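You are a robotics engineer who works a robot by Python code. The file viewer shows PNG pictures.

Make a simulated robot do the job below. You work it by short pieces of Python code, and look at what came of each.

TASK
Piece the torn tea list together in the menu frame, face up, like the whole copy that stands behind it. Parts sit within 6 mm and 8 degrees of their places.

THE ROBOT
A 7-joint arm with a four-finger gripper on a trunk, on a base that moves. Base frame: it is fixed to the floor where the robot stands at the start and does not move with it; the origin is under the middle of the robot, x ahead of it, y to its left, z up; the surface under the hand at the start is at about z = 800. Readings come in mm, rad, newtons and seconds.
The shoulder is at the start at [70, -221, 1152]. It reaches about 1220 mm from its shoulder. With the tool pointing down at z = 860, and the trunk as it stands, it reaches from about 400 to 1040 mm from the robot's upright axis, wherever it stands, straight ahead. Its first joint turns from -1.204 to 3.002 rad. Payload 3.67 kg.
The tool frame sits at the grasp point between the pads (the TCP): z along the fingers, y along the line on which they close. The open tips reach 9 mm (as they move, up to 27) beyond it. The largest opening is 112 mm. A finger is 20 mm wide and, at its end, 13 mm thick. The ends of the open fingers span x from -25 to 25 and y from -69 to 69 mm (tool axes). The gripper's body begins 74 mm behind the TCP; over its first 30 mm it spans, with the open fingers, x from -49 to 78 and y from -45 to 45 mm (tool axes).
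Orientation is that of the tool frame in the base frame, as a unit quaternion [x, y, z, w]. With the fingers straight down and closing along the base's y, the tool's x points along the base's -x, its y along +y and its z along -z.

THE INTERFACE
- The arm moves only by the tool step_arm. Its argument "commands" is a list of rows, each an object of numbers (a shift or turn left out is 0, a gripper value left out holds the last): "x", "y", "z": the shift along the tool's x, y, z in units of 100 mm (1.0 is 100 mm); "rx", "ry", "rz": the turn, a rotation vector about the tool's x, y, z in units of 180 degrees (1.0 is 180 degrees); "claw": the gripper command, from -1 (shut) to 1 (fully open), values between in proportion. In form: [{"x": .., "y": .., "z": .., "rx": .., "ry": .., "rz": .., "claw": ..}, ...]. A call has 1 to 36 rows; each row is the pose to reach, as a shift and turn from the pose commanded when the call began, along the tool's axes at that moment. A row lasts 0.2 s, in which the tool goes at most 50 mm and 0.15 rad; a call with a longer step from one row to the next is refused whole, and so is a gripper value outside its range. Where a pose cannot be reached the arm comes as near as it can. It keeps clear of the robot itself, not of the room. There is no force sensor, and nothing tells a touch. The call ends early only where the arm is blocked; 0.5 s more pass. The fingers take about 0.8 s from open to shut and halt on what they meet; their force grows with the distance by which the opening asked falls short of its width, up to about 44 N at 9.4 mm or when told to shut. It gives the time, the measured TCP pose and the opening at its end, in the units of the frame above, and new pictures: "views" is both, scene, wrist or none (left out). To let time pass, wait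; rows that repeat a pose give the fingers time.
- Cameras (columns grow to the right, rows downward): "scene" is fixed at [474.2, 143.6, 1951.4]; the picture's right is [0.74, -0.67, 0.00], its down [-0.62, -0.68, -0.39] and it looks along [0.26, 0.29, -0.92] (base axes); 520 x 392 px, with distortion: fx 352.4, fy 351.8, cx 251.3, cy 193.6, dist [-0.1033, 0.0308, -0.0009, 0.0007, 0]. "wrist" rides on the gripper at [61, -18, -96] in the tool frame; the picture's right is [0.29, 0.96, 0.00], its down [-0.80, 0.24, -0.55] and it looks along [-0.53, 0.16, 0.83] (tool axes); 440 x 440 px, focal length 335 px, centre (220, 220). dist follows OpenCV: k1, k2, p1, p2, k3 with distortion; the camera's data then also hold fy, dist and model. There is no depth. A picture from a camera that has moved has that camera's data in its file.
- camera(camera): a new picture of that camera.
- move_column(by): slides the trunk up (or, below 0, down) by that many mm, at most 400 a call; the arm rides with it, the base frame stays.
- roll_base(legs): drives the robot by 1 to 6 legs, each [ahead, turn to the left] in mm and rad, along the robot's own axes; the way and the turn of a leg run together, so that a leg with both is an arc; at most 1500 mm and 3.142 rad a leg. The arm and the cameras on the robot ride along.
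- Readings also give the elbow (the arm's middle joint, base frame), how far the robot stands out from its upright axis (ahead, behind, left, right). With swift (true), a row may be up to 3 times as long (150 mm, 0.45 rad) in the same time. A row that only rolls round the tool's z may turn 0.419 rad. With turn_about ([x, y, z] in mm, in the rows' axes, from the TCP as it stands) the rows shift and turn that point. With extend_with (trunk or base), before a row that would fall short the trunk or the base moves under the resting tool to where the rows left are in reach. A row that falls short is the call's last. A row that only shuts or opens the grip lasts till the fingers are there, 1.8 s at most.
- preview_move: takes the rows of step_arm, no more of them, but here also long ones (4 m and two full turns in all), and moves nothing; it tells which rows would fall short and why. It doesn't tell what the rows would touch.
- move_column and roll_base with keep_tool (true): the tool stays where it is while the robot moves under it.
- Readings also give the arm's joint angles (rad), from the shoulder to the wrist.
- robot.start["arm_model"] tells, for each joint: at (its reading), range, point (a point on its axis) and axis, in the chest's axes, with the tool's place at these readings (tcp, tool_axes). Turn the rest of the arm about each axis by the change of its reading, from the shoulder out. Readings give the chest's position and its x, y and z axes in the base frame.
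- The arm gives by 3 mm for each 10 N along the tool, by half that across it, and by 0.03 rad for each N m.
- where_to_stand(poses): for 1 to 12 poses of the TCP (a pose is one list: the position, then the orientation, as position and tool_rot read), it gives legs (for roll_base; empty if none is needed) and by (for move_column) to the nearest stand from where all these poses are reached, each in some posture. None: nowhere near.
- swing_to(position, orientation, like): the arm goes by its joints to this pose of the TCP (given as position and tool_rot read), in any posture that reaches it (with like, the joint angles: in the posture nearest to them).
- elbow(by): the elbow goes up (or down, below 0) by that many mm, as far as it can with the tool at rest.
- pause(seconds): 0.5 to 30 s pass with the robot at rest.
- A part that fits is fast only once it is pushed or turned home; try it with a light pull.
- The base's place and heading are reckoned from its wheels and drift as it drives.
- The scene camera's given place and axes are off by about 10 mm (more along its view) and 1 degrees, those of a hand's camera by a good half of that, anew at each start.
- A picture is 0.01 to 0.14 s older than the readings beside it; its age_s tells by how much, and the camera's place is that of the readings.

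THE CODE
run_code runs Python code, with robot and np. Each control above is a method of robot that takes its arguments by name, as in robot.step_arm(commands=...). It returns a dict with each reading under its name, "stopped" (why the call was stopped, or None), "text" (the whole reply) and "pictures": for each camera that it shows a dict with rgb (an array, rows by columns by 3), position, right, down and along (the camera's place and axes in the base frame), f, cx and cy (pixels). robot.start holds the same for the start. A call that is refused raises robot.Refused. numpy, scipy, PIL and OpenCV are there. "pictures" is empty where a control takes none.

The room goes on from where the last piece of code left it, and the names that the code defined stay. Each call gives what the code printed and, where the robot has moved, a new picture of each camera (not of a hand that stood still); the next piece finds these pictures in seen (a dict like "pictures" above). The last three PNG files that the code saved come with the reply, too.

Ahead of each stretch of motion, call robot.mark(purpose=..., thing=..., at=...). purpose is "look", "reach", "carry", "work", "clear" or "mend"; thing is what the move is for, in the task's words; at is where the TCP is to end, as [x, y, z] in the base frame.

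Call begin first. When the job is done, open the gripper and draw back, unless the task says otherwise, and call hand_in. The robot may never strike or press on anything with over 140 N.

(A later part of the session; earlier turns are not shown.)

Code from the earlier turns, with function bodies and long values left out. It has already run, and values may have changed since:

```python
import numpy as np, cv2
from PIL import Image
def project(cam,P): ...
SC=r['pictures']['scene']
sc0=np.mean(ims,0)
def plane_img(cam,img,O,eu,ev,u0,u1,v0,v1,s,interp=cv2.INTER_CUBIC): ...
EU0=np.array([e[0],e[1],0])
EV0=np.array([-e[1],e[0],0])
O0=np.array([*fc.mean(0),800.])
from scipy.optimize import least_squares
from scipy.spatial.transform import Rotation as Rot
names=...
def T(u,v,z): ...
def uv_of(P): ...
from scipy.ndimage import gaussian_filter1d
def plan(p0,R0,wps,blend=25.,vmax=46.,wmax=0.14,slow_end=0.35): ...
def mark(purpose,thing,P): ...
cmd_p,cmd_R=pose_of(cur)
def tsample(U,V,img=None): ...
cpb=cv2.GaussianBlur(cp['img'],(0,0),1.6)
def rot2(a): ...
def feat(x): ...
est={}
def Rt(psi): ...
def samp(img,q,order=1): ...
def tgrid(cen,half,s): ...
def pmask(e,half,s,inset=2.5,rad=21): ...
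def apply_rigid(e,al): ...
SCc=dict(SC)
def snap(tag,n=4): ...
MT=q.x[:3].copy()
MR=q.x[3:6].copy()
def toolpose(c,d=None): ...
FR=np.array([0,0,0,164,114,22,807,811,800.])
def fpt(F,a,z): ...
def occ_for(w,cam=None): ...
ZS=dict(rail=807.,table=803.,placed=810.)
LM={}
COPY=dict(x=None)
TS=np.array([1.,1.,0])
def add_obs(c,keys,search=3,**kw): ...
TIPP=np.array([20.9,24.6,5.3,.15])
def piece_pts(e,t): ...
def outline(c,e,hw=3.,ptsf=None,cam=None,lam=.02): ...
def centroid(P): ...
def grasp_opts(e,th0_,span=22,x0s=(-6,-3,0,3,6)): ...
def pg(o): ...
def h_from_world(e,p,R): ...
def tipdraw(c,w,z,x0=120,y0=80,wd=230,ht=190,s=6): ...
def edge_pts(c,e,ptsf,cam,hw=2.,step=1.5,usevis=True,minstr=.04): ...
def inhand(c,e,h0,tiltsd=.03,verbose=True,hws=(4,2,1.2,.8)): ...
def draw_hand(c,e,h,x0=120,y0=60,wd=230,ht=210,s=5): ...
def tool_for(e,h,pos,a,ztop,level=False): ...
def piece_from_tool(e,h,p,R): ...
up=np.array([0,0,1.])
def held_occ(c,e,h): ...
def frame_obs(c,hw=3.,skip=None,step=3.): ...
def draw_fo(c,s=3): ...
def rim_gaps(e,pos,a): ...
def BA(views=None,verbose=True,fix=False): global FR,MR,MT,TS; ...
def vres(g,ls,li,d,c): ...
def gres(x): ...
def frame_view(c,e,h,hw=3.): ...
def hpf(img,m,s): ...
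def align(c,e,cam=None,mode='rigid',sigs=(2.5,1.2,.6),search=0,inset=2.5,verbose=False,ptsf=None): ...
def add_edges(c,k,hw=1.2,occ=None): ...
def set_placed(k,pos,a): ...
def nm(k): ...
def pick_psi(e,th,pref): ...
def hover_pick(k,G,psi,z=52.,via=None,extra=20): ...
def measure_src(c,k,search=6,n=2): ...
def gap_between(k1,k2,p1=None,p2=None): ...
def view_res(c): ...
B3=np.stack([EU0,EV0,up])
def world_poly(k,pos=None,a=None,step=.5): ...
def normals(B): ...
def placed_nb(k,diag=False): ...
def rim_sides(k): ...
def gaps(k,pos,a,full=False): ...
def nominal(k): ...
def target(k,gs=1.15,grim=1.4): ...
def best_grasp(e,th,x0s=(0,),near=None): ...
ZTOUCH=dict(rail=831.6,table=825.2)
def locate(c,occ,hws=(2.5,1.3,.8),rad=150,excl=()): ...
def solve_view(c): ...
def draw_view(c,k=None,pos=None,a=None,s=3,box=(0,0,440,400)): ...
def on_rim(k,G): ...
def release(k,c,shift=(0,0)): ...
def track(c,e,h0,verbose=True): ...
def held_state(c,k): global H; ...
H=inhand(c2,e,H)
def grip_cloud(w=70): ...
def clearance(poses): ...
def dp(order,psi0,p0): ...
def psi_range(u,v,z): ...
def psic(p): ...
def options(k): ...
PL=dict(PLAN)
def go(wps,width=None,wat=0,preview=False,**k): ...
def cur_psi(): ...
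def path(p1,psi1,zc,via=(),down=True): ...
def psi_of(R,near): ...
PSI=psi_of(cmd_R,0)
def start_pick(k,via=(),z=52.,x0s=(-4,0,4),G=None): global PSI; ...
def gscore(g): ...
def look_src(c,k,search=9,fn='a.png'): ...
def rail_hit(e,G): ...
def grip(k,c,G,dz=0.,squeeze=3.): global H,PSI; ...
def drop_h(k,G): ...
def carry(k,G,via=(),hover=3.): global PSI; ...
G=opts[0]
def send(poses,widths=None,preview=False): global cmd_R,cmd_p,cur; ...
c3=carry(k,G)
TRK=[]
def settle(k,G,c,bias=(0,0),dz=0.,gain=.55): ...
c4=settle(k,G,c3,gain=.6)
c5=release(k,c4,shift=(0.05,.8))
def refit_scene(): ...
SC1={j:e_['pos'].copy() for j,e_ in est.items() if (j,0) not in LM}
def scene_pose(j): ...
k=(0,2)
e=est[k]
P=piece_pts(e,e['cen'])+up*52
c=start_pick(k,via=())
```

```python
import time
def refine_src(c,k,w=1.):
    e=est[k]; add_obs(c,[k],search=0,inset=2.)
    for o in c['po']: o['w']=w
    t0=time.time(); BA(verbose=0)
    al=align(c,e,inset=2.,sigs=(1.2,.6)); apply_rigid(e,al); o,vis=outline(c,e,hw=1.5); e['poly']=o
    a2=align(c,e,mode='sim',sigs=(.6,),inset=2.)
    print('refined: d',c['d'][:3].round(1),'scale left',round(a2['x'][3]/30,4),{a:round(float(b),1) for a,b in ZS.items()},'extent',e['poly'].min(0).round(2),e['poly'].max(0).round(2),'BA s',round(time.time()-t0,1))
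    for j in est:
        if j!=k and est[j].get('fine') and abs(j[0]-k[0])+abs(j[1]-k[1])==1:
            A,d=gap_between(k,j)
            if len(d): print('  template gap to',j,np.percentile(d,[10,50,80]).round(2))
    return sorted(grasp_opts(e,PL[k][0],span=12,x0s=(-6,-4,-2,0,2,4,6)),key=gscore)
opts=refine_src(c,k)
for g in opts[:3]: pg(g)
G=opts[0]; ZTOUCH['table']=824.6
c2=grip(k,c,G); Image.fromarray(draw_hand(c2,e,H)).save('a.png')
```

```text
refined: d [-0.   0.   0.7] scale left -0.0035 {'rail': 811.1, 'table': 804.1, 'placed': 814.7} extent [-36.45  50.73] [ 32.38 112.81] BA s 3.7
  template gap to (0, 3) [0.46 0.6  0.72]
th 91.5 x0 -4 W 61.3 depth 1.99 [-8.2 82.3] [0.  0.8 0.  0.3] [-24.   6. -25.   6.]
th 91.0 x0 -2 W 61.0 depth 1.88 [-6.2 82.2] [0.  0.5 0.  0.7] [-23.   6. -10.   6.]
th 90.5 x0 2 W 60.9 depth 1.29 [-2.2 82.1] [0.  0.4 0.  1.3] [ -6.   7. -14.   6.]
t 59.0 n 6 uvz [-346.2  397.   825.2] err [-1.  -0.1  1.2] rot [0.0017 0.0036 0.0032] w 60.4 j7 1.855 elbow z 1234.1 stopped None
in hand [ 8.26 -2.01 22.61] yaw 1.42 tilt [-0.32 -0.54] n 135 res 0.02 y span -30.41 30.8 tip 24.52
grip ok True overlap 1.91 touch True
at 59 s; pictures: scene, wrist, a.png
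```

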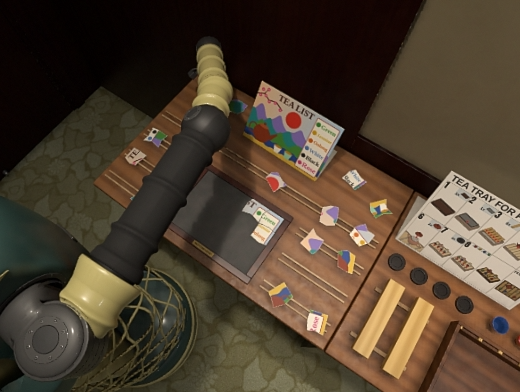

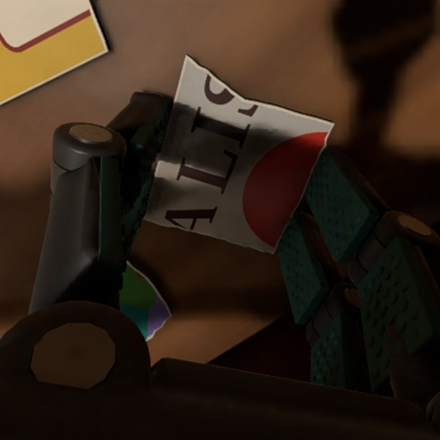

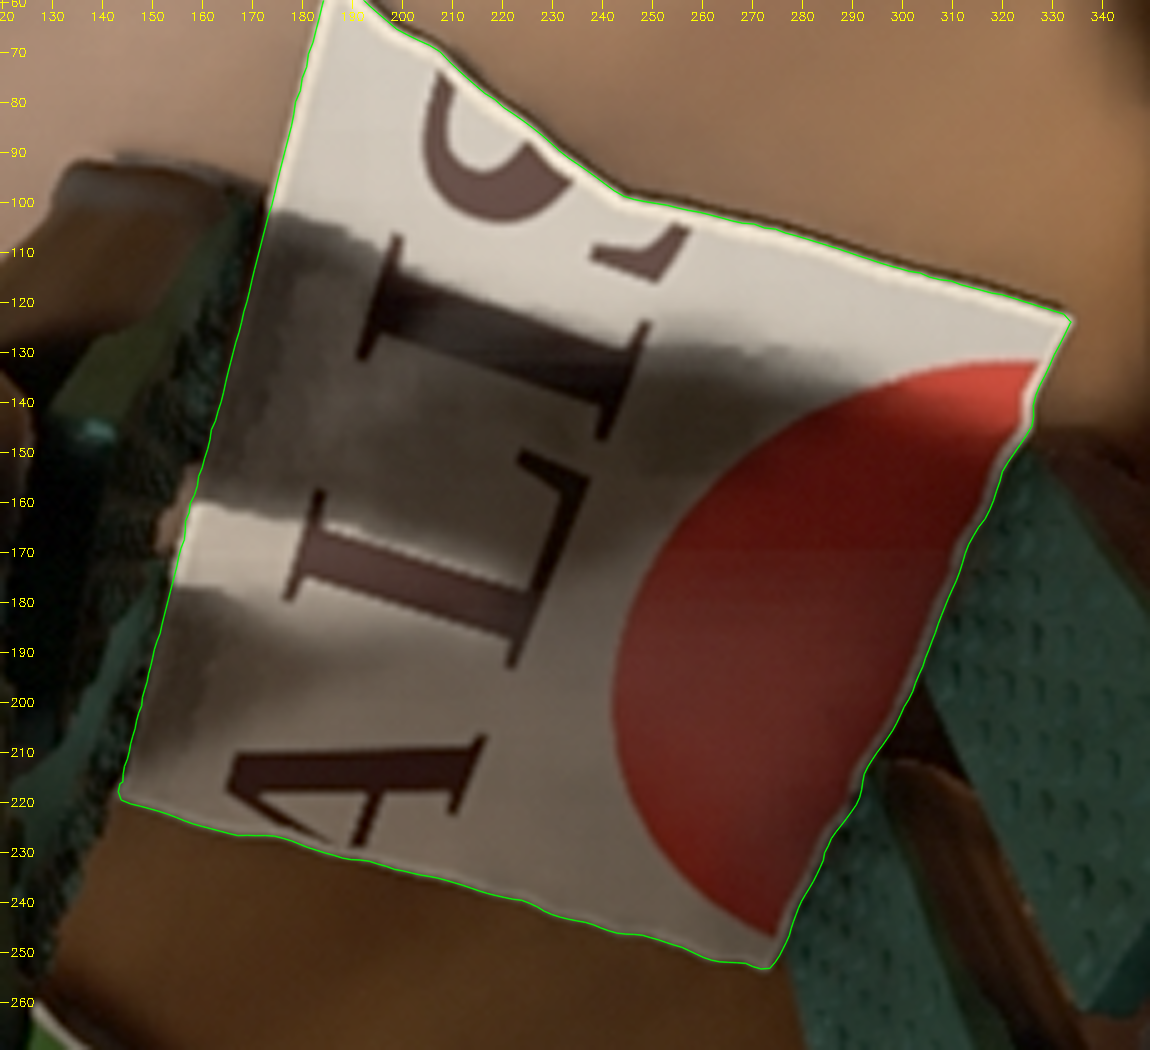

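```python
c3=carry(k,G,via=((-200,230),)); c4=settle(k,G,c3,gain=.85); Image.fromarray(draw_view(c4)).save('a.png')
```

```text
t 64.8 n 23 uvz [ -8.5  87.9 845.1] err [ 0.5  1.6 -0.1] rot [ 0.0028  0.0003 -0.0006] w 60.4 j7 -0.342 elbow z 1351.4 stopped None
held: change [ 0.02  0.03 -0.05] [-0.04 -0.02  0.01] n 131 res 0.21
d [-0.4 -0.4 -1. ] sd [0.09 0.08 0.19] off target [0.71 1.09] 0.01 height 6.83 {(0, 3): (-0.1, 0.45), 'rim1': (0.12, 0.25)}
step [-0.67 -0.91 -2.05] -0.02
t 65.3 n 1 uvz [-10.9  85.4 842.6] err [-1.2  0.1 -0.5] rot [0.0012 0.0016 0.0014] w 60.4 j7 -0.335 elbow z 1348.4 stopped None
held: change [-0.01  0.01 -0.01] [ 0.02 -0.01  0.02] n 131 res 0.2
d [ 1.  -1.7  0.4] sd [0.09 0.08 0.19] off target [-0.06 -0.32] 0.04 height 5.71 {(0, 3): (0.79, 1.05), 'rim1': (1.53, 1.67)}
track err [ 0.76  1.11 -1.11] -> [ 0.62  0.64 -0.19] [-0.0005  0.0007]
at 65 s; pictures: scene, wrist, a.png
```

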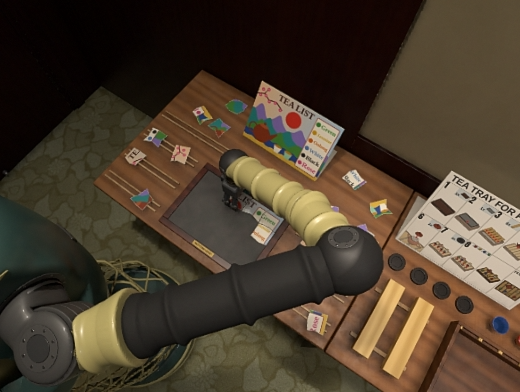

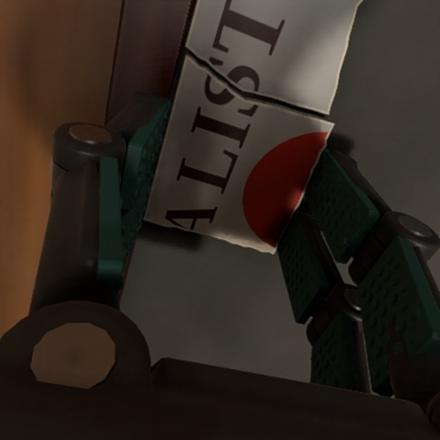

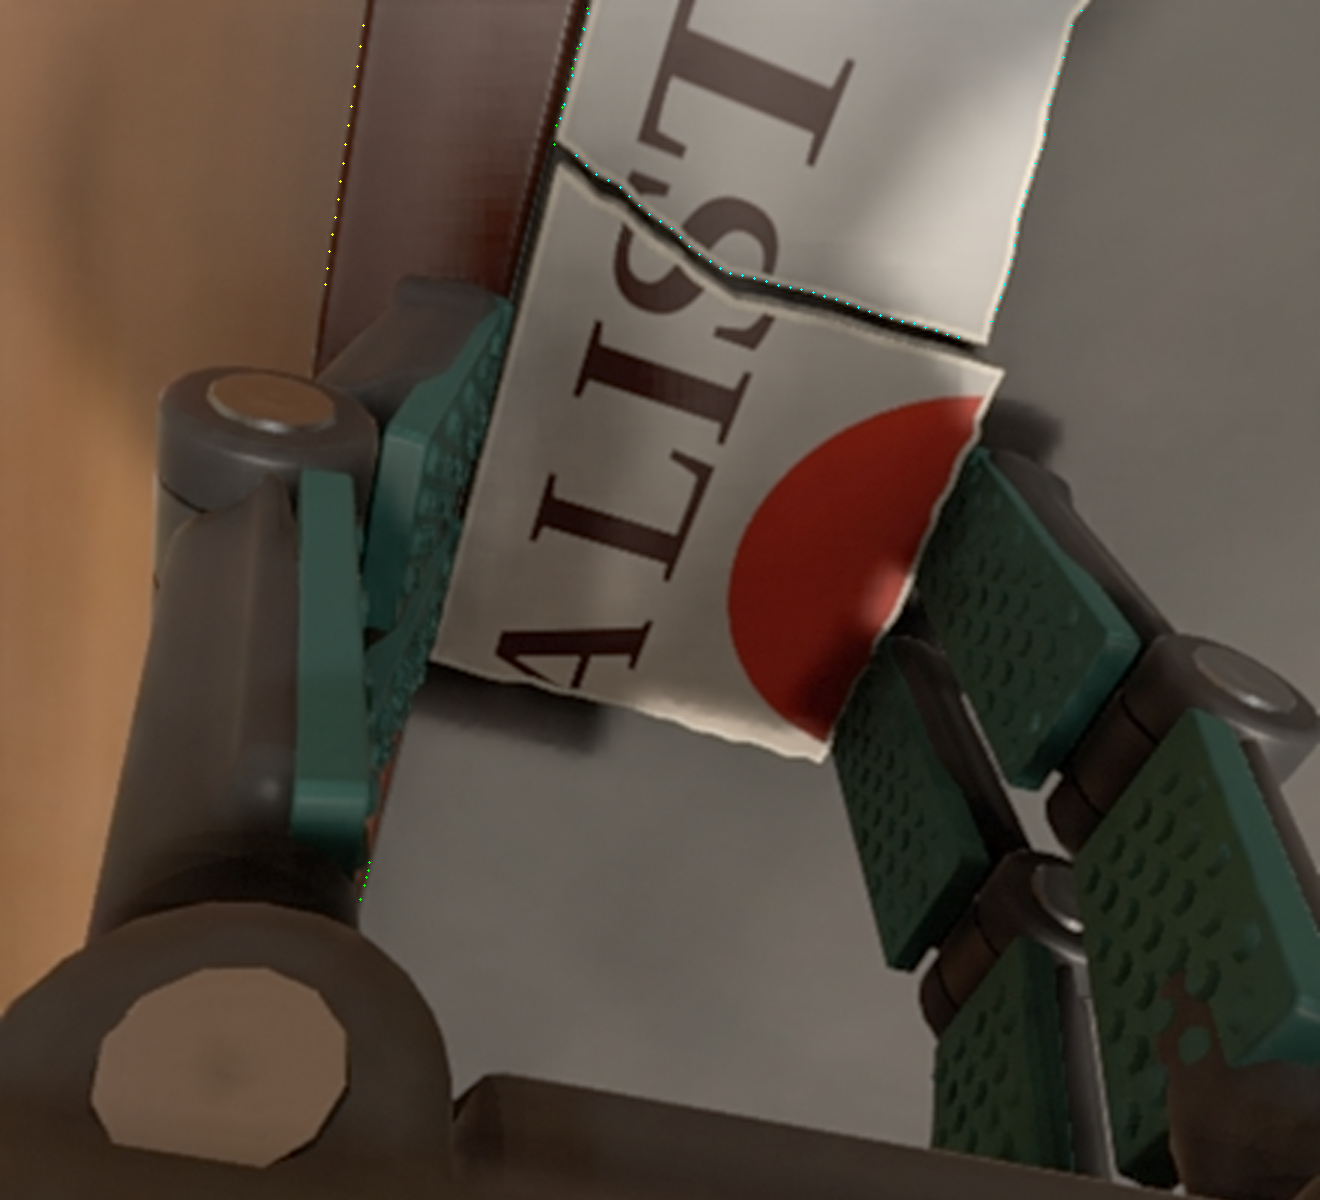

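```python
def done(k,c4,shift=(0,0),fn='b.png'):
    e=est[k]; c5=release(k,c4,shift=shift); BA(verbose=0); g=gaps(k,e['pos'],e['a']); pn,an=nominal(k)
    print('placed',k,'vs nominal',(e['pos']-pn).round(2),round(np.degrees(e['a']-an),2),g,'frame',FR[:5].round(2),'TS',TS.round(4))
    Image.fromarray(draw_view(c5)).resize((990,900)).save(fn); h2=c5['h']
    z=piece_from_tool(e,h2,*toolpose(c5))[2]-ZS['placed']
    ok=bool(np.abs(h2[4:]).max()<np.radians(1.3) and z<1.1 and min(v[0] for v in g.values())>-.15); print('flat',ok,'z',round(z,2)); return ok
def next_pick(k_,via=()):
    global k,e,c,opts
    refit_scene(); k=k_; e=est[k]; c=start_pick(k,via); look_src(c,k); opts=refine_src(c,k)
    for g in opts[:3]: pg(g)
def refit_scene():
    ks=[j for j in est if (j,0) in LM and j in SC1]
    A=np.array([SC1[j] for j in ks]); Bm=np.array([LM[(j,0)][:2] for j in ks])
    def f(x): return (A@(rot2(x[2])*(1+x[3])).T+x[:2]-Bm).ravel()
    x=least_squares(f,np.zeros(4),loss='soft_l1').x
    for j,e_ in est.items():
        if (j,0) not in LM and j in SC1 and j!=(2,2): e_['pos']=(rot2(x[2])*(1+x[3]))@SC1[j]+x[:2]
if done(k,c4): next_pick((0,1))
```

```text
t 65.9 n 1 uvz [-10.5  85.6 842.3] err [-0.9  0.2 -0.8] rot [0.0012 0.0016 0.0014] w 70.1 j7 -0.337 elbow z 1348.4 stopped None
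in hand [ 7.9  -2.06 27.82] yaw 1.28 tilt [0.05 0.2 ] n 156 res 0.02 y span -30.38 30.83 tip 22.83
in-hand shift [-0.37 -0.09  5.28] -0.13 | off target [-0.34 -0.33] 0.16 height -0.19
placed (0, 2) vs nominal [-1.46 -0.71] 0.23 {(0, 3): (0.99, 1.31), 'rim1': (1.37, 1.55)} frame [ -0.08   4.42  -0.   160.79 112.83] TS [ 0.9919  0.9912 -0.0001]
flat True z -0.29
t 69.4 n 15 uvz [-419.1    5.4  863.8] err [-0.  -0.6  0.6] rot [-0.0003  0.004  -0.0017] w 84.1 j7 1.845 elbow z 1306.4 stopped None
(0, 1) [-417.1    8.7] 90.3 ncc 0.688 vis 1.0 scale 0.0
  template gap to (0, 2) [0.8  0.9  0.97]
  extent [-96.71  51.25] [-35.93 113.14]
th 82.5 x0 2 W 60.3 depth 0.36 [-62.   85.2] [3.2 0.  0.2 0. ] [ -5.  20. -21.  25.]
th 82.5 x0 4 W 60.4 depth 0.48 [-60.1  84.9] [2.9 0.  0.3 0. ] [ -5.  18. -23.  25.]
th 83.5 x0 0 W 60.2 depth 0.41 [-64.1  85.2] [3.  0.  0.8 0. ] [ -6.  23. -20.  21.]
th 82.0 x0 6 W 60.4 depth 0.43 [-58.1  84.8] [2.8 0.  0.  0.1] [ -6.  16. -25.  23.]
refined: d [0. 0. 0.] scale left 0.0002 {'rail': 811.2, 'table': 804.4, 'placed': 814.8} extent [-96.71  51.25] [-35.95 113.13] BA s 2.2
  template gap to (0, 2) [0.79 0.89 0.95]
th 82.5 x0 2 W 60.4 depth 0.38 [-62.   85.3] [3.3 0.  0.2 0. ] [ -6.  20. -21.  24.]
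th 82.5 x0 4 W 60.4 depth 0.50 [-60.1  85. ] [3.  0.  0.3 0. ] [ -5.  18. -23.  24.]
th 83.5 x0 0 W 60.3 depth 0.41 [-64.1  85.2] [3.1 0.  0.8 0. ] [ -6.  23. -20.  21.]
at 69 s; pictures: scene, wrist, b.png, a.png
```

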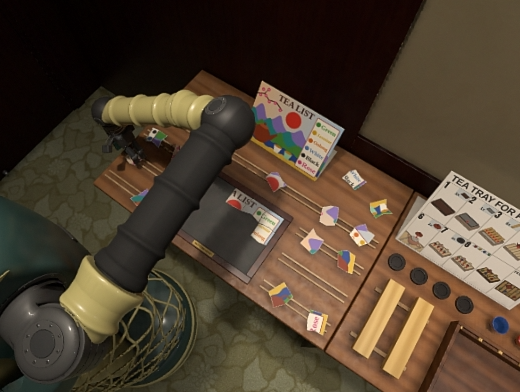

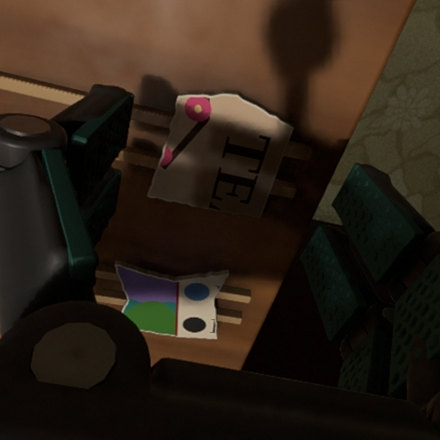

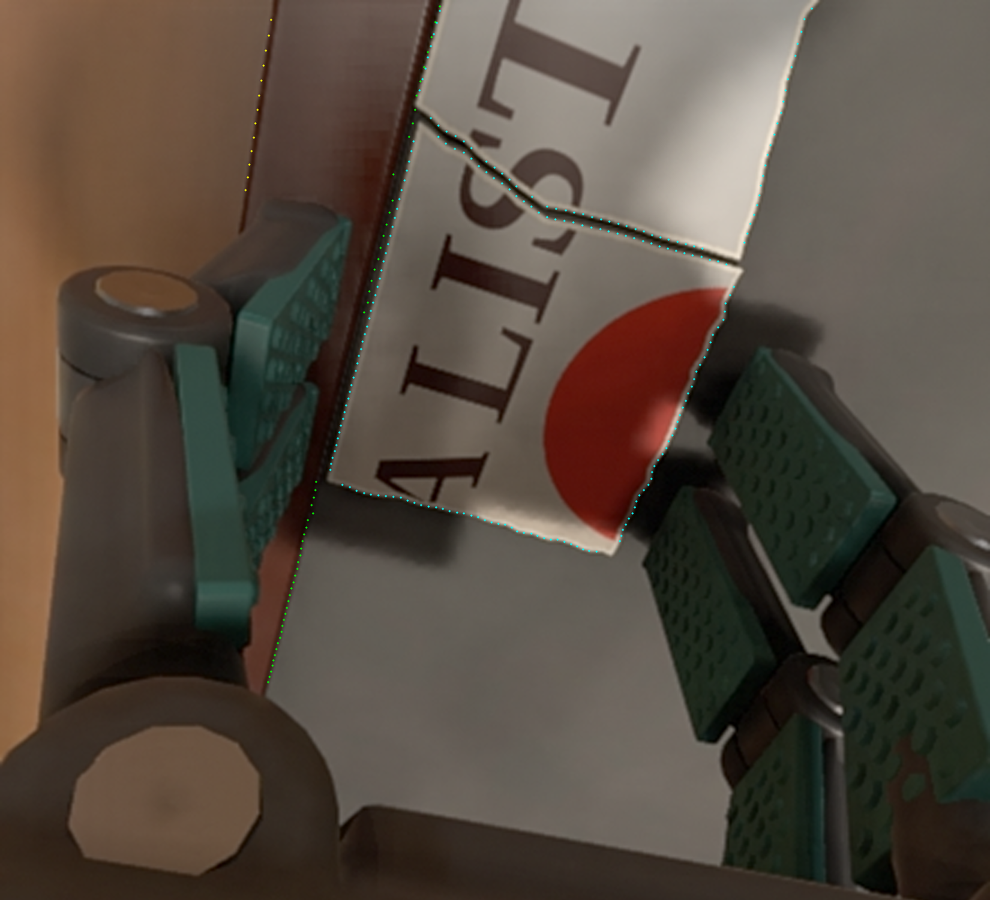

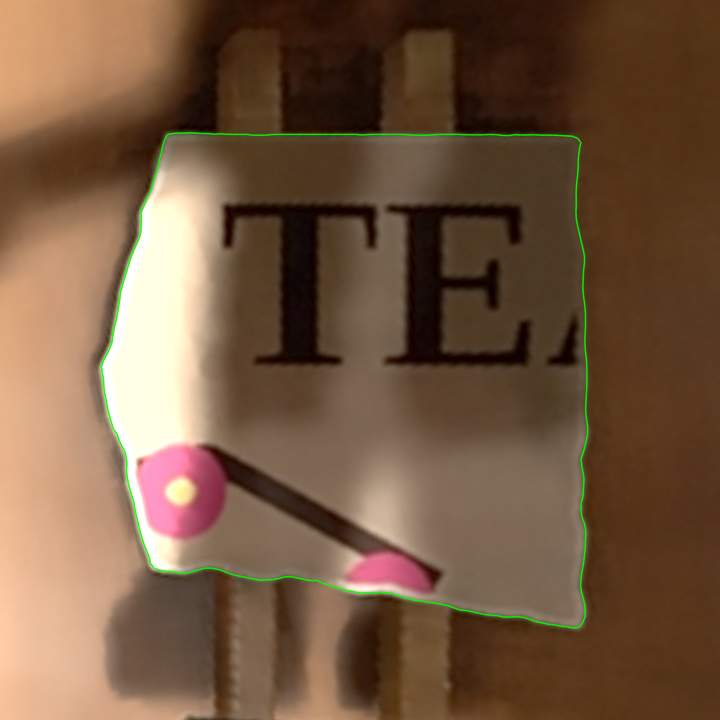

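```python
def dev(j): return est[j]['pos']-nominal(j)[0]
def want_gap(k,j):
    if isinstance(j,str): return 1.1
    if j[0]==k[0]:
        n=k[1]+2 if j[1]>k[1] else 6-k[1]; d=dev(j)[0]*(1 if j[1]>k[1] else -1)
    else:
        n=5-k[0] if j[0]<k[0] else k[0]+2; d=dev(j)[1]*(1 if j[0]<k[0] else -1)
    return float(np.clip(1.1+d/n,.75,1.05))
def target(k):
    pn,an=nominal(k); x=np.r_[pn,an]
    for it in range(3):
        g=gaps(k,x[:2],x[2],True); g={j:v for j,v in g.items() if isinstance(j,str) or abs(j[0]-k[0])+abs(j[1]-k[1])==1}
        def f(x):
            A=world_poly(k,x[:2],x[2]); r=[(x[:2]-pn)/2.,[(x[2]-an)/.012]]
            for j,(ii,B,N,_) in g.items():
                d=np.sum((A[ii]-B)*N,1)-want_gap(k,j); r.append(np.where(d<0,1.3*d,d)/(.35*np.sqrt(len(ii))))
            return np.concatenate(r)
        x=least_squares(f,x,x_scale=[1,1,.02]).x
    return x[:2],x[2]
def fetch(G,via=(),squeeze=3.):
    global c2,c3,c4
    c2=grip(k,c,G,squeeze=squeeze)
    if not c2['ok']: Image.fromarray(draw_hand(c2,e,H)).save('a.png'); return False
    c3=carry(k,G,via); ex=(B3@cmd_R[:,0])[:2]
    c4=settle(k,G,c3,bias=.15*ex,gain=.85); Image.fromarray(draw_view(c4)).save('a.png'); return True
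print([ (j,dev(j).round(2)) for j in est if est[j]['cls']=='placed'])
G=[g for g in opts if g['x0']==6][0]; pg(G); fetch(G,squeeze=3.5)
```

```text
[((0, 2), array([-1.46, -0.71])), ((0, 3), array([-0.93, -0.09])), ((0, 4), array([-0.75, -0.99])), ((1, 4), array([-0.01, -1.01]))]
th 82.0 x0 6 W 60.5 depth 0.44 [-58.   84.8] [2.9 0.  0.  0.1] [ -6.  16. -25.  23.]
t 71.0 n 6 uvz [-417.    13.4  833.5] err [ 0.1 -1.9  2.3] rot [ 0.0019  0.0021 -0.0002] w 59.9 j7 1.901 elbow z 1283.8 stopped None
in hand [ 5.71 -0.85 22.35] yaw 172.38 tilt [-0.27  0.96] n 124 res 0.17 y span -30.24 30.17 tip 24.59
grip ok True overlap 2.24 touch True
t 74.5 n 15 uvz [-60.1  88.2 846.6] err [-0.6 -0.2  1.2] rot [ 0.0001 -0.0028  0.003 ] w 59.9 j7 3.009 elbow z 1272.9 stopped None
held: change [ 0.01  0.07 -0.01] [ 0.1  -0.   -0.02] n 109 res 0.24
d [-0.2 -2.1 -1.4] sd [0.12 0.23 0.2 ] off target [ 1.43 -0.77] 0.14 height 8.04 {(0, 2): (-0.77, -0.68), 'rim1': (1.78, 1.86)}
step [-1.35  0.68 -2.82] -0.1
t 75.0 n 1 uvz [-61.2  88.5 843.7] err [-0.4 -0.5  1.1] rot [ 0.0001 -0.0028  0.0049] w 59.9 j7 3.007 elbow z 1262.5 stopped None
held: change [0.03 0.01 0.01] [-0.02 -0.    0.  ] n 100 res 0.03
d [-0.6 -1.7 -0.6] sd [0.12 0.23 0.19] off target [-0.28 -0.68] 0.17 height 5.88 {(0, 2): (0.89, 1.01), 'rim1': (1.7, 1.77)}
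track err [ 1.41 -0.85 -0.21] -> [ 1.08 -1.45  0.47] [0.0041 0.0062]
at 75 s; pictures: scene, wrist, a.png
```

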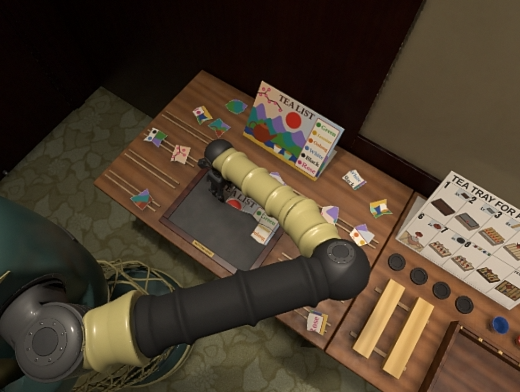

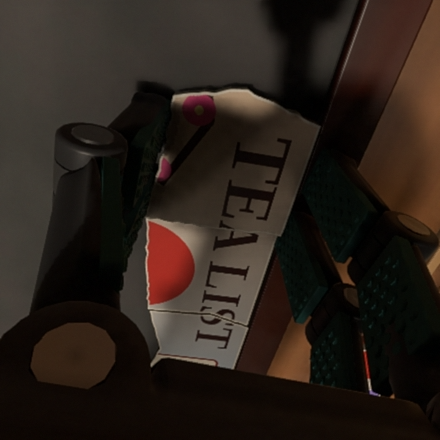

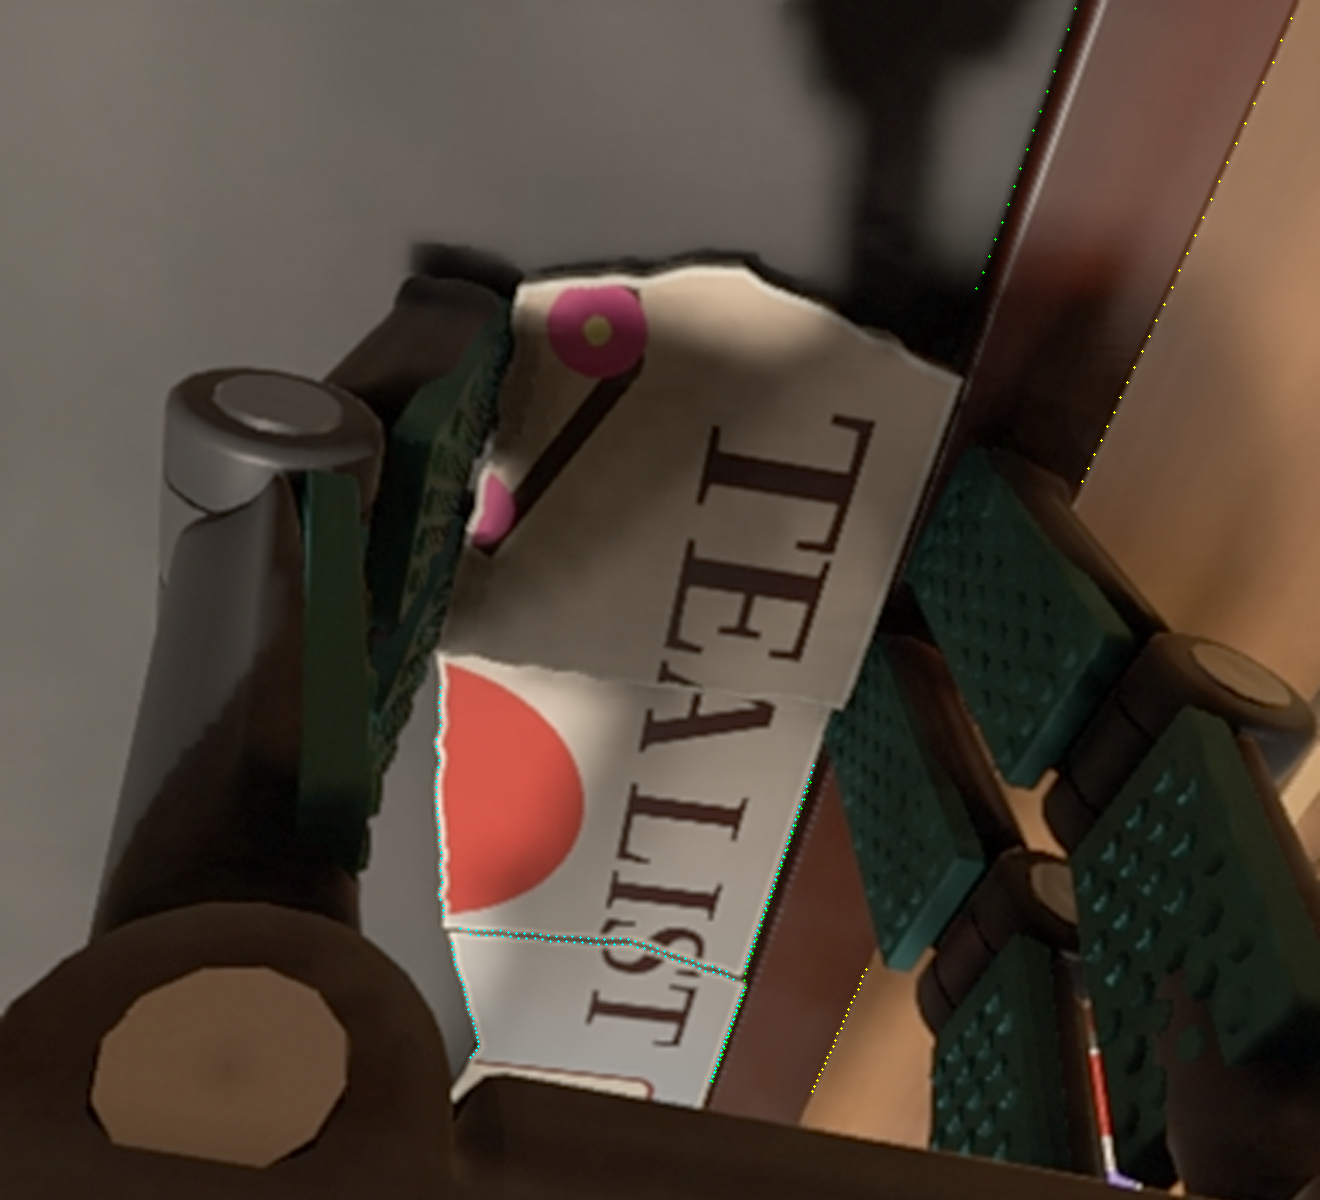

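```python
ok=done(k,c4,shift=(0.1,.5))
PL[(0,0)]=(90,21,90)
if ok: next_pick((0,0))
```

```text
t 75.8 n 3 uvz [-60.7  89.1 843.6] err [ 0.  -0.4  1. ] rot [-0.0014 -0.0015 -0.0051] w 69.9 j7 3.014 elbow z 1262.5 stopped None
in hand [ 4.87 -1.5  28.3 ] yaw 171.96 tilt [-0.4  -0.02] n 136 res 0.02 y span -30.79 29.67 tip 22.86
in-hand shift [-0.88 -0.74  5.95] -0.5 | off target [-0.04 -0.11] 0.12 height -0.47
placed (0, 1) vs nominal [-1.55 -0.98] 0.13 {(0, 2): (0.82, 1.01), 'rim1': (1.14, 1.26)} frame [ -0.3    4.59  -0.   160.84 112.87] TS [0.993  0.993  0.0004]
flat True z 0.12
t 79.9 n 18 uvz [-285.9  113.3  864.4] err [0.  1.2 1.6] rot [-0.0038 -0.0012  0.0035] w 81.4 j7 1.126 elbow z 1275.9 stopped None
(0, 0) [-284.1  114. ] -68.7 ncc 0.867 vis 1.0 scale 0.0039
  template gap to (0, 1) [-0.21  0.21  0.34]
  extent [-160.04   55.69] [-89.3  113.08]
th 90.5 x0 -2 W 56.9 depth 1.87 [-128.9   84.6] [0.  0.3 0.  0.5] [-24.  10. -21.   6.]
th 90.5 x0 0 W 56.9 depth 1.74 [-126.9   84.5] [0.  0.3 0.  0.6] [-20.   8. -23.   6.]
th 90.5 x0 2 W 56.8 depth 1.56 [-124.9   84.6] [0.  0.3 0.  0.8] [-22.   6. -24.   6.]
th 90.0 x0 -4 W 57.0 depth 1.55 [-130.9   84.4] [0.  0.1 0.  0.5] [-24.  12. -19.   5.]
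refined: d [-0.1  1.4  0. ] scale left 0.003 {'rail': 811.0, 'table': 804.2, 'placed': 814.6} extent [-160.04   55.7 ] [-89.31 113.07] BA s 4.2
  template gap to (0, 1) [-0.19  0.25  0.35]
th 90.5 x0 -2 W 56.8 depth 1.91 [-128.9   84.5] [0.  0.3 0.  0.5] [-23.  10. -21.   7.]
th 90.5 x0 0 W 56.8 depth 1.64 [-126.9   84.5] [0.  0.3 0.  0.7] [-21.   8. -23.   5.]
th 90.5 x0 2 W 56.8 depth 1.56 [-124.9   84.6] [0.  0.3 0.  0.8] [-23.   6. -24.   5.]
at 80 s; pictures: scene, wrist, b.png, a.png
```

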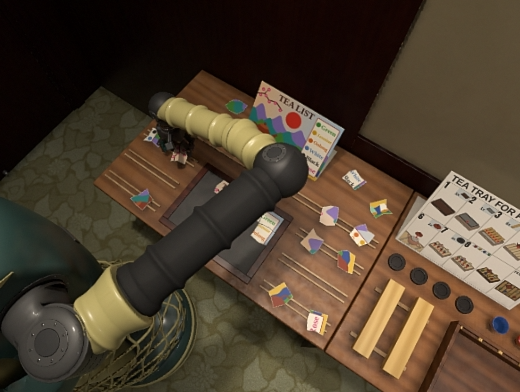

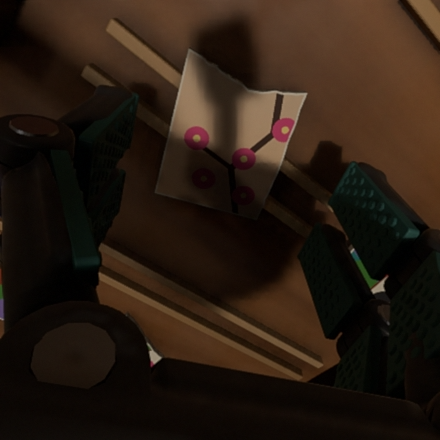

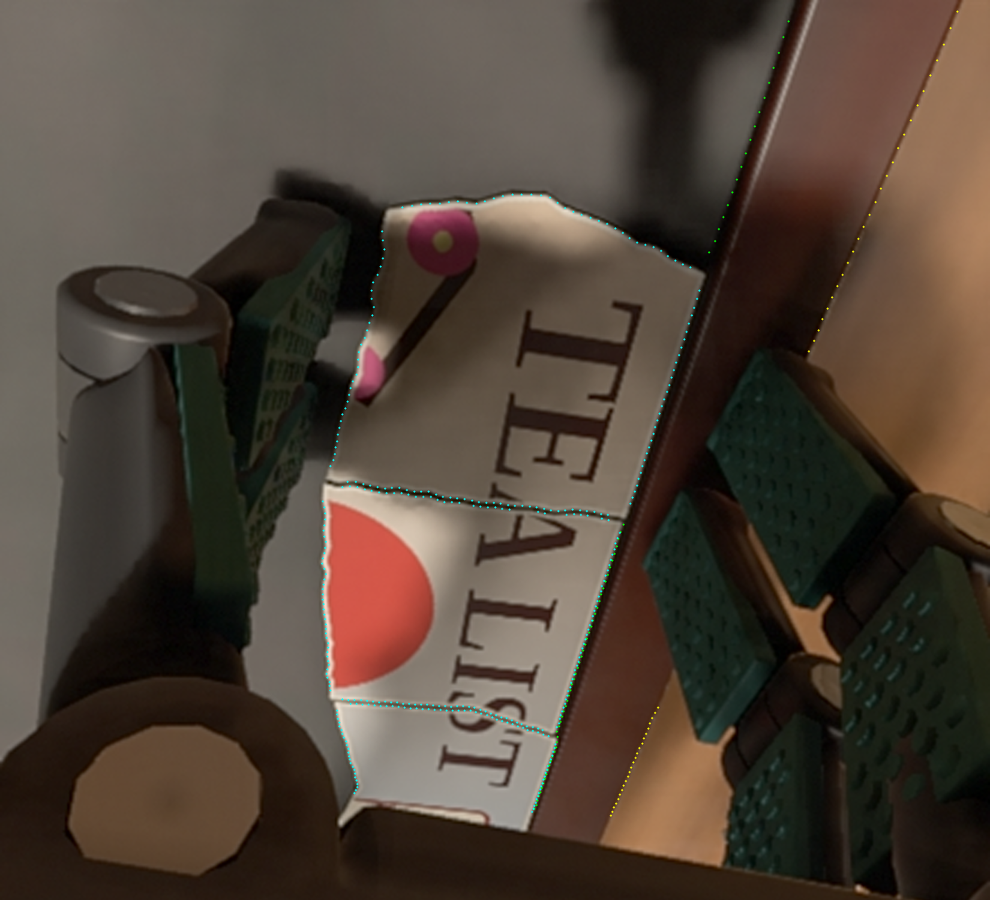

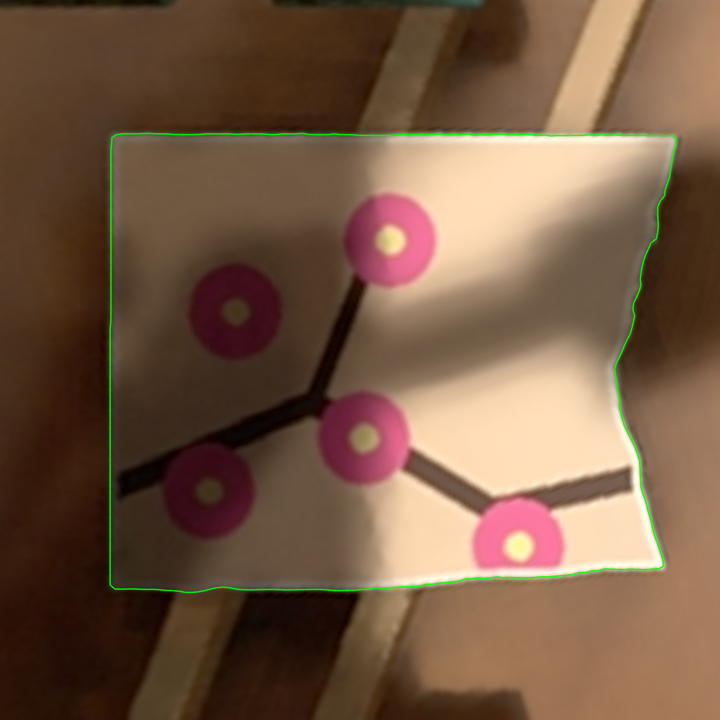

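```python
tp=target(k); print(tp[0]-nominal(k)[0],np.degrees(tp[1]),gaps(k,*tp))
for j in [(0,1),(0,2),(0,3),(0,4)]: print(j,gaps(j,est[j]['pos'],est[j]['a']))
# size of the frame's inside from the averaged scene picture
o=plane_img(SC,sc0,O0+[0,0,0],EU0,EV0,-210,210,-160,160,4); L=np.log(o+8)
def edges1(pr,u0):
    g=np.gradient(gaussian_filter1d(pr,3,axis=0),axis=0); m=np.linalg.norm(g,axis=1)
    from scipy.signal import find_peaks
    return [(round(u0+(i+.5)/4,1),round(float(m[i]),3)) for i in find_peaks(m,height=.012)[0]]
print(edges1(L[400:880].mean(0),-210)); print(edges1(L[::-1,300:600].mean(1),-160)); print(edges1(L[::-1,1100:1400].mean(1),-160))
```

```text
[-1.06910839 -0.94877222] 0.10341742370368934 {(0, 1): (-0.58, -0.23), 'rim1': (0.96, 1.04), 'rim2': (0.11, 0.18)}
(0, 1) {(0, 2): (0.83, 1.02), 'rim1': (1.13, 1.25)}
(0, 2) {(0, 1): (0.83, 1.02), (0, 3): (1.03, 1.31), 'rim1': (1.43, 1.6)}
(0, 3) {(0, 2): (1.03, 1.31), (0, 4): (1.12, 1.43), (1, 4): (4.42, 4.65), 'rim1': (0.54, 0.71)}
(0, 4) {(0, 3): (1.12, 1.43), (1, 4): (0.82, 1.15), 'rim0': (1.89, 2.04), 'rim1': (1.48, 1.6)}
[(np.float64(-190.1), 0.041), (np.float64(-184.9), 0.012), (np.float64(-169.4), 0.041), (np.float64(-164.9), 0.06), (np.float64(163.4), 0.019), (np.float64(167.9), 0.036), (np.float64(186.6), 0.058), (np.float64(190.4), 0.057)]
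[(np.float64(-140.1), 0.069), (np.float64(-136.1), 0.056), (np.float64(-118.1), 0.02), (np.float64(-113.9), 0.022), (np.float64(115.9), 0.057), (np.float64(120.4), 0.032), (np.float64(140.6), 0.041)]
[(np.float64(-140.9), 0.072), (np.float64(-137.1), 0.093), (np.float64(-116.9), 0.055), (np.float64(-112.6), 0.016), (np.float64(115.4), 0.057), (np.float64(119.9), 0.046), (np.float64(135.6), 0.012), (np.float64(140.9), 0.036)]
at 80 s; pictures: none, as the robot has not moved
```

```python
def push_setup(j,direction,w=20.,off=0.):
    """direction: unit vector in table axes along which scrap j is pushed by the fingers' narrow sides; returns the TCP (u,v) at first touch"""
    B=world_poly(j); d=np.array(direction,float); n=np.array([-d[1],d[0]]); c0=centroid(B); s=(B-c0)@d; t=(B-c0)@n-off
    m=(abs(t)>w/2-.5)&(abs(t)<w/2+4)
    print('touch at',s[m&(t>0)].min().round(2),s[m&(t<0)].min().round(2),'apex',s.min().round(2),(t[s.argmin()]).round(1))
    return c0+d*(s[m].min()-24.7)+n*off
j=(0,1); uvc=push_setup(j,(1,0),off=2.); print(uvc,'left finger side to rim',uvc[0]-4-24.7-(FR[0]-FR[3]))
P=T(uvc[0]-4,uvc[1],839.9); mark('work','the top row of the tea list, to close its gaps',P+6.6*EU0)
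psi=np.radians(90)
go([(np.r_[(cmd_p[:2]+P[:2])/2,866],Rt((PSI+psi)/2)),(np.r_[P[:2],858],Rt(psi)),(P,Rt(psi))],width=20,wat=0,blend=12,slow_end=.2); PSI=psi
cp1=snap('push0',6); locate(cp1,occ_for(cp1['width'])); tp_,_=toolpose(cp1); print(uv_of(tp_),cp1['d'][:3],uvc)
Image.fromarray(draw_view(cp1)).save('a.png')
```

```text
touch at -29.08 -30.66 apex -32.2 -2.1
[-120.91884842   89.58814523] left finger side to rim 10.82430896207336
t 82.9 n 12 uvz [-124.5   89.1  839.4] err [ 0.5 -0.5 -0.5] rot [ 0.0009  0.0044 -0.0019] w 20.3 j7 -0.168 elbow z 1284.6 stopped None
[-123.38846409   89.9803741   840.30960229] [ 1.05925605 -0.85459136  0.90960229] [-120.91884842   89.58814523]
at 83 s; pictures: scene, wrist, a.png
```

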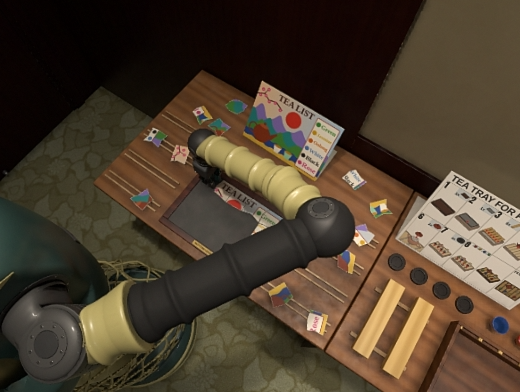

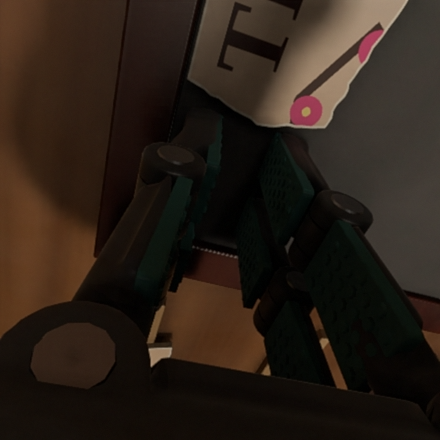

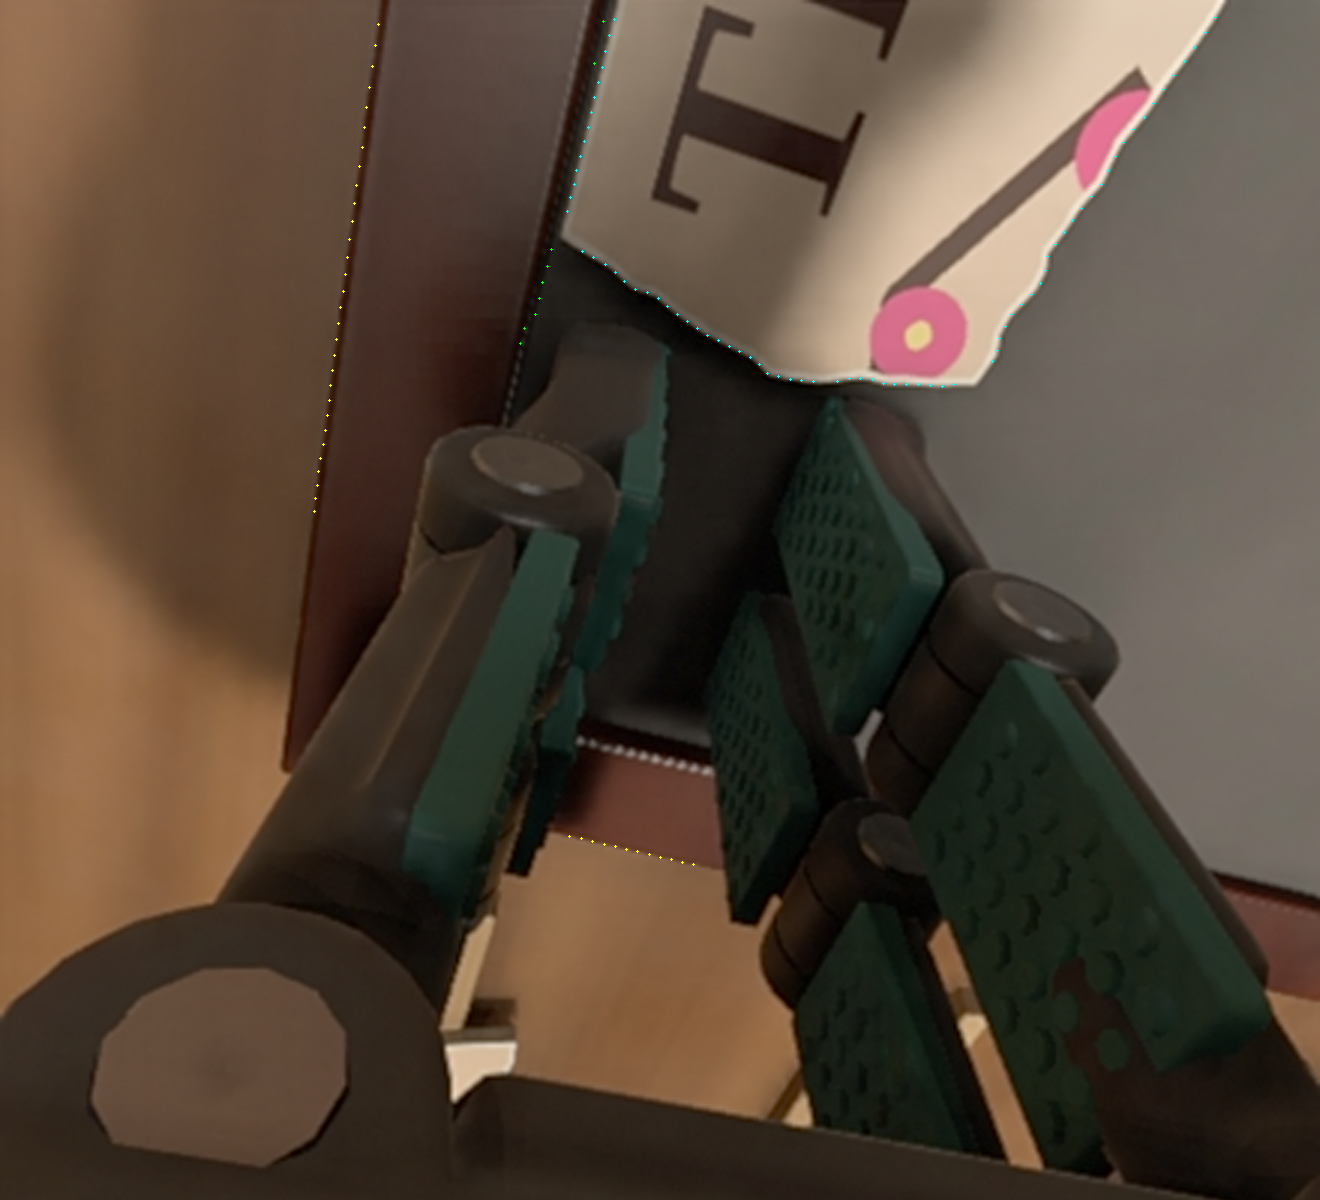

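```python
def moved(j,dpos=(0,0),da=0.):
    e_=est[j]; set_placed(j,e_['pos']+dpos,e_['a']+da); e_['loose']=True
def locate(c,occ,hws=(2.5,1.3,.8),rad=150,excl=()):
    c['occ']=occ; cu=uv_of(c['tcp'])[:2]
    ks=[j for j,e in est.items() if e['cls']=='placed' and np.linalg.norm(e['pos']-cu)<rad and j not in excl]
    for it,hw in enumerate(hws):
        c['eo']=[]
        for j in ks: add_edges(c,j,hw=hw)
        c['fo']=frame_obs(c,hw=(5,3,2.2)[min(it,2)],step=2.,skip=None)
        solve_view(c)
def solve_view(c):
    g=np.r_[MT,MR,FR,ZS['rail'],ZS['table'],ZS['placed'],TS,COPY['x'],TIPP]; lms=sorted({o['lm'] for o in c.get('po',[])+c.get('eo',[])}); li={l:i for i,l in enumerate(lms)}; ls=np.array([LM[l] for l in lms]).reshape(-1,3)
    fr=[i for i,l in enumerate(lms) if est[l[0]].get('loose') and est[l[0]]['lm']==l]
    x=np.r_[c.get('d',np.zeros(6)),np.zeros(3*len(fr))]
    def f(x):
        l2=ls.copy(); l2[fr]+=x[6:].reshape(-1,3); return np.r_[(x[6:].reshape(-1,3)/[1.,1.,.015]).ravel(),vres(g,l2,li,x[:6],c)]
    for it in range(8):
        r=f(x); J=np.stack([(f(x+1e-5*v)-r)/1e-5 for v in np.eye(len(x))],1); w=1/(1+(r/(2 if it<3 else .7))**2); w[:6+3*len(fr)]=1
        Hh=J.T@(J*w[:,None]); x=x-np.linalg.solve(Hh,J.T@(r*w))
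    c['d']=x[:6]; c['sd']=np.sqrt(np.diag(np.linalg.inv(Hh)))
    for n,i in enumerate(fr):
        l=lms[i]; LM[l]=ls[i]+x[6+3*n:9+3*n]; est[l[0]]['pos']=LM[l][:2].copy(); est[l[0]]['a']=LM[l][2]
old=est[(0,1)]['pos'].copy(),est[(0,1)]['a']
step=uvc[0]+2.7-uv_of(tp_)[0]; P0=cmd_p.copy()
send([(P0+EU0*step*f,cmd_R) for f in(.45,.8,1)])
moved((0,1),(2.6,0)); moved((0,2),(1.4,0)); moved((0,3),(.2,0))
cp2=snap('push1',6); locate(cp2,occ_for(cp2['width'])); print(uv_of(toolpose(cp2)[0]),est[(0,1)]['pos']-old[0],np.degrees(est[(0,1)]['a']-old[1]))
tp=target(k); print(gaps(k,*tp))
Image.fromarray(draw_view(cp2)).save('a.png')
```

```text
t 83.8 n 3 uvz [-119.1   90.2  840.4] err [0.7 0.6 0.5] rot [-0.0019  0.0041 -0.0019] w 20.3 j7 -0.175 elbow z 1288.9 stopped None
[-120.08853941   90.32599607  840.38263143] [0.18645387 0.86676235] 0.4707233899510893
{(0, 1): (-0.61, -0.2), 'rim1': (0.87, 1.01), 'rim2': (0.13, 0.25)}
at 84 s; pictures: scene, wrist, a.png
```

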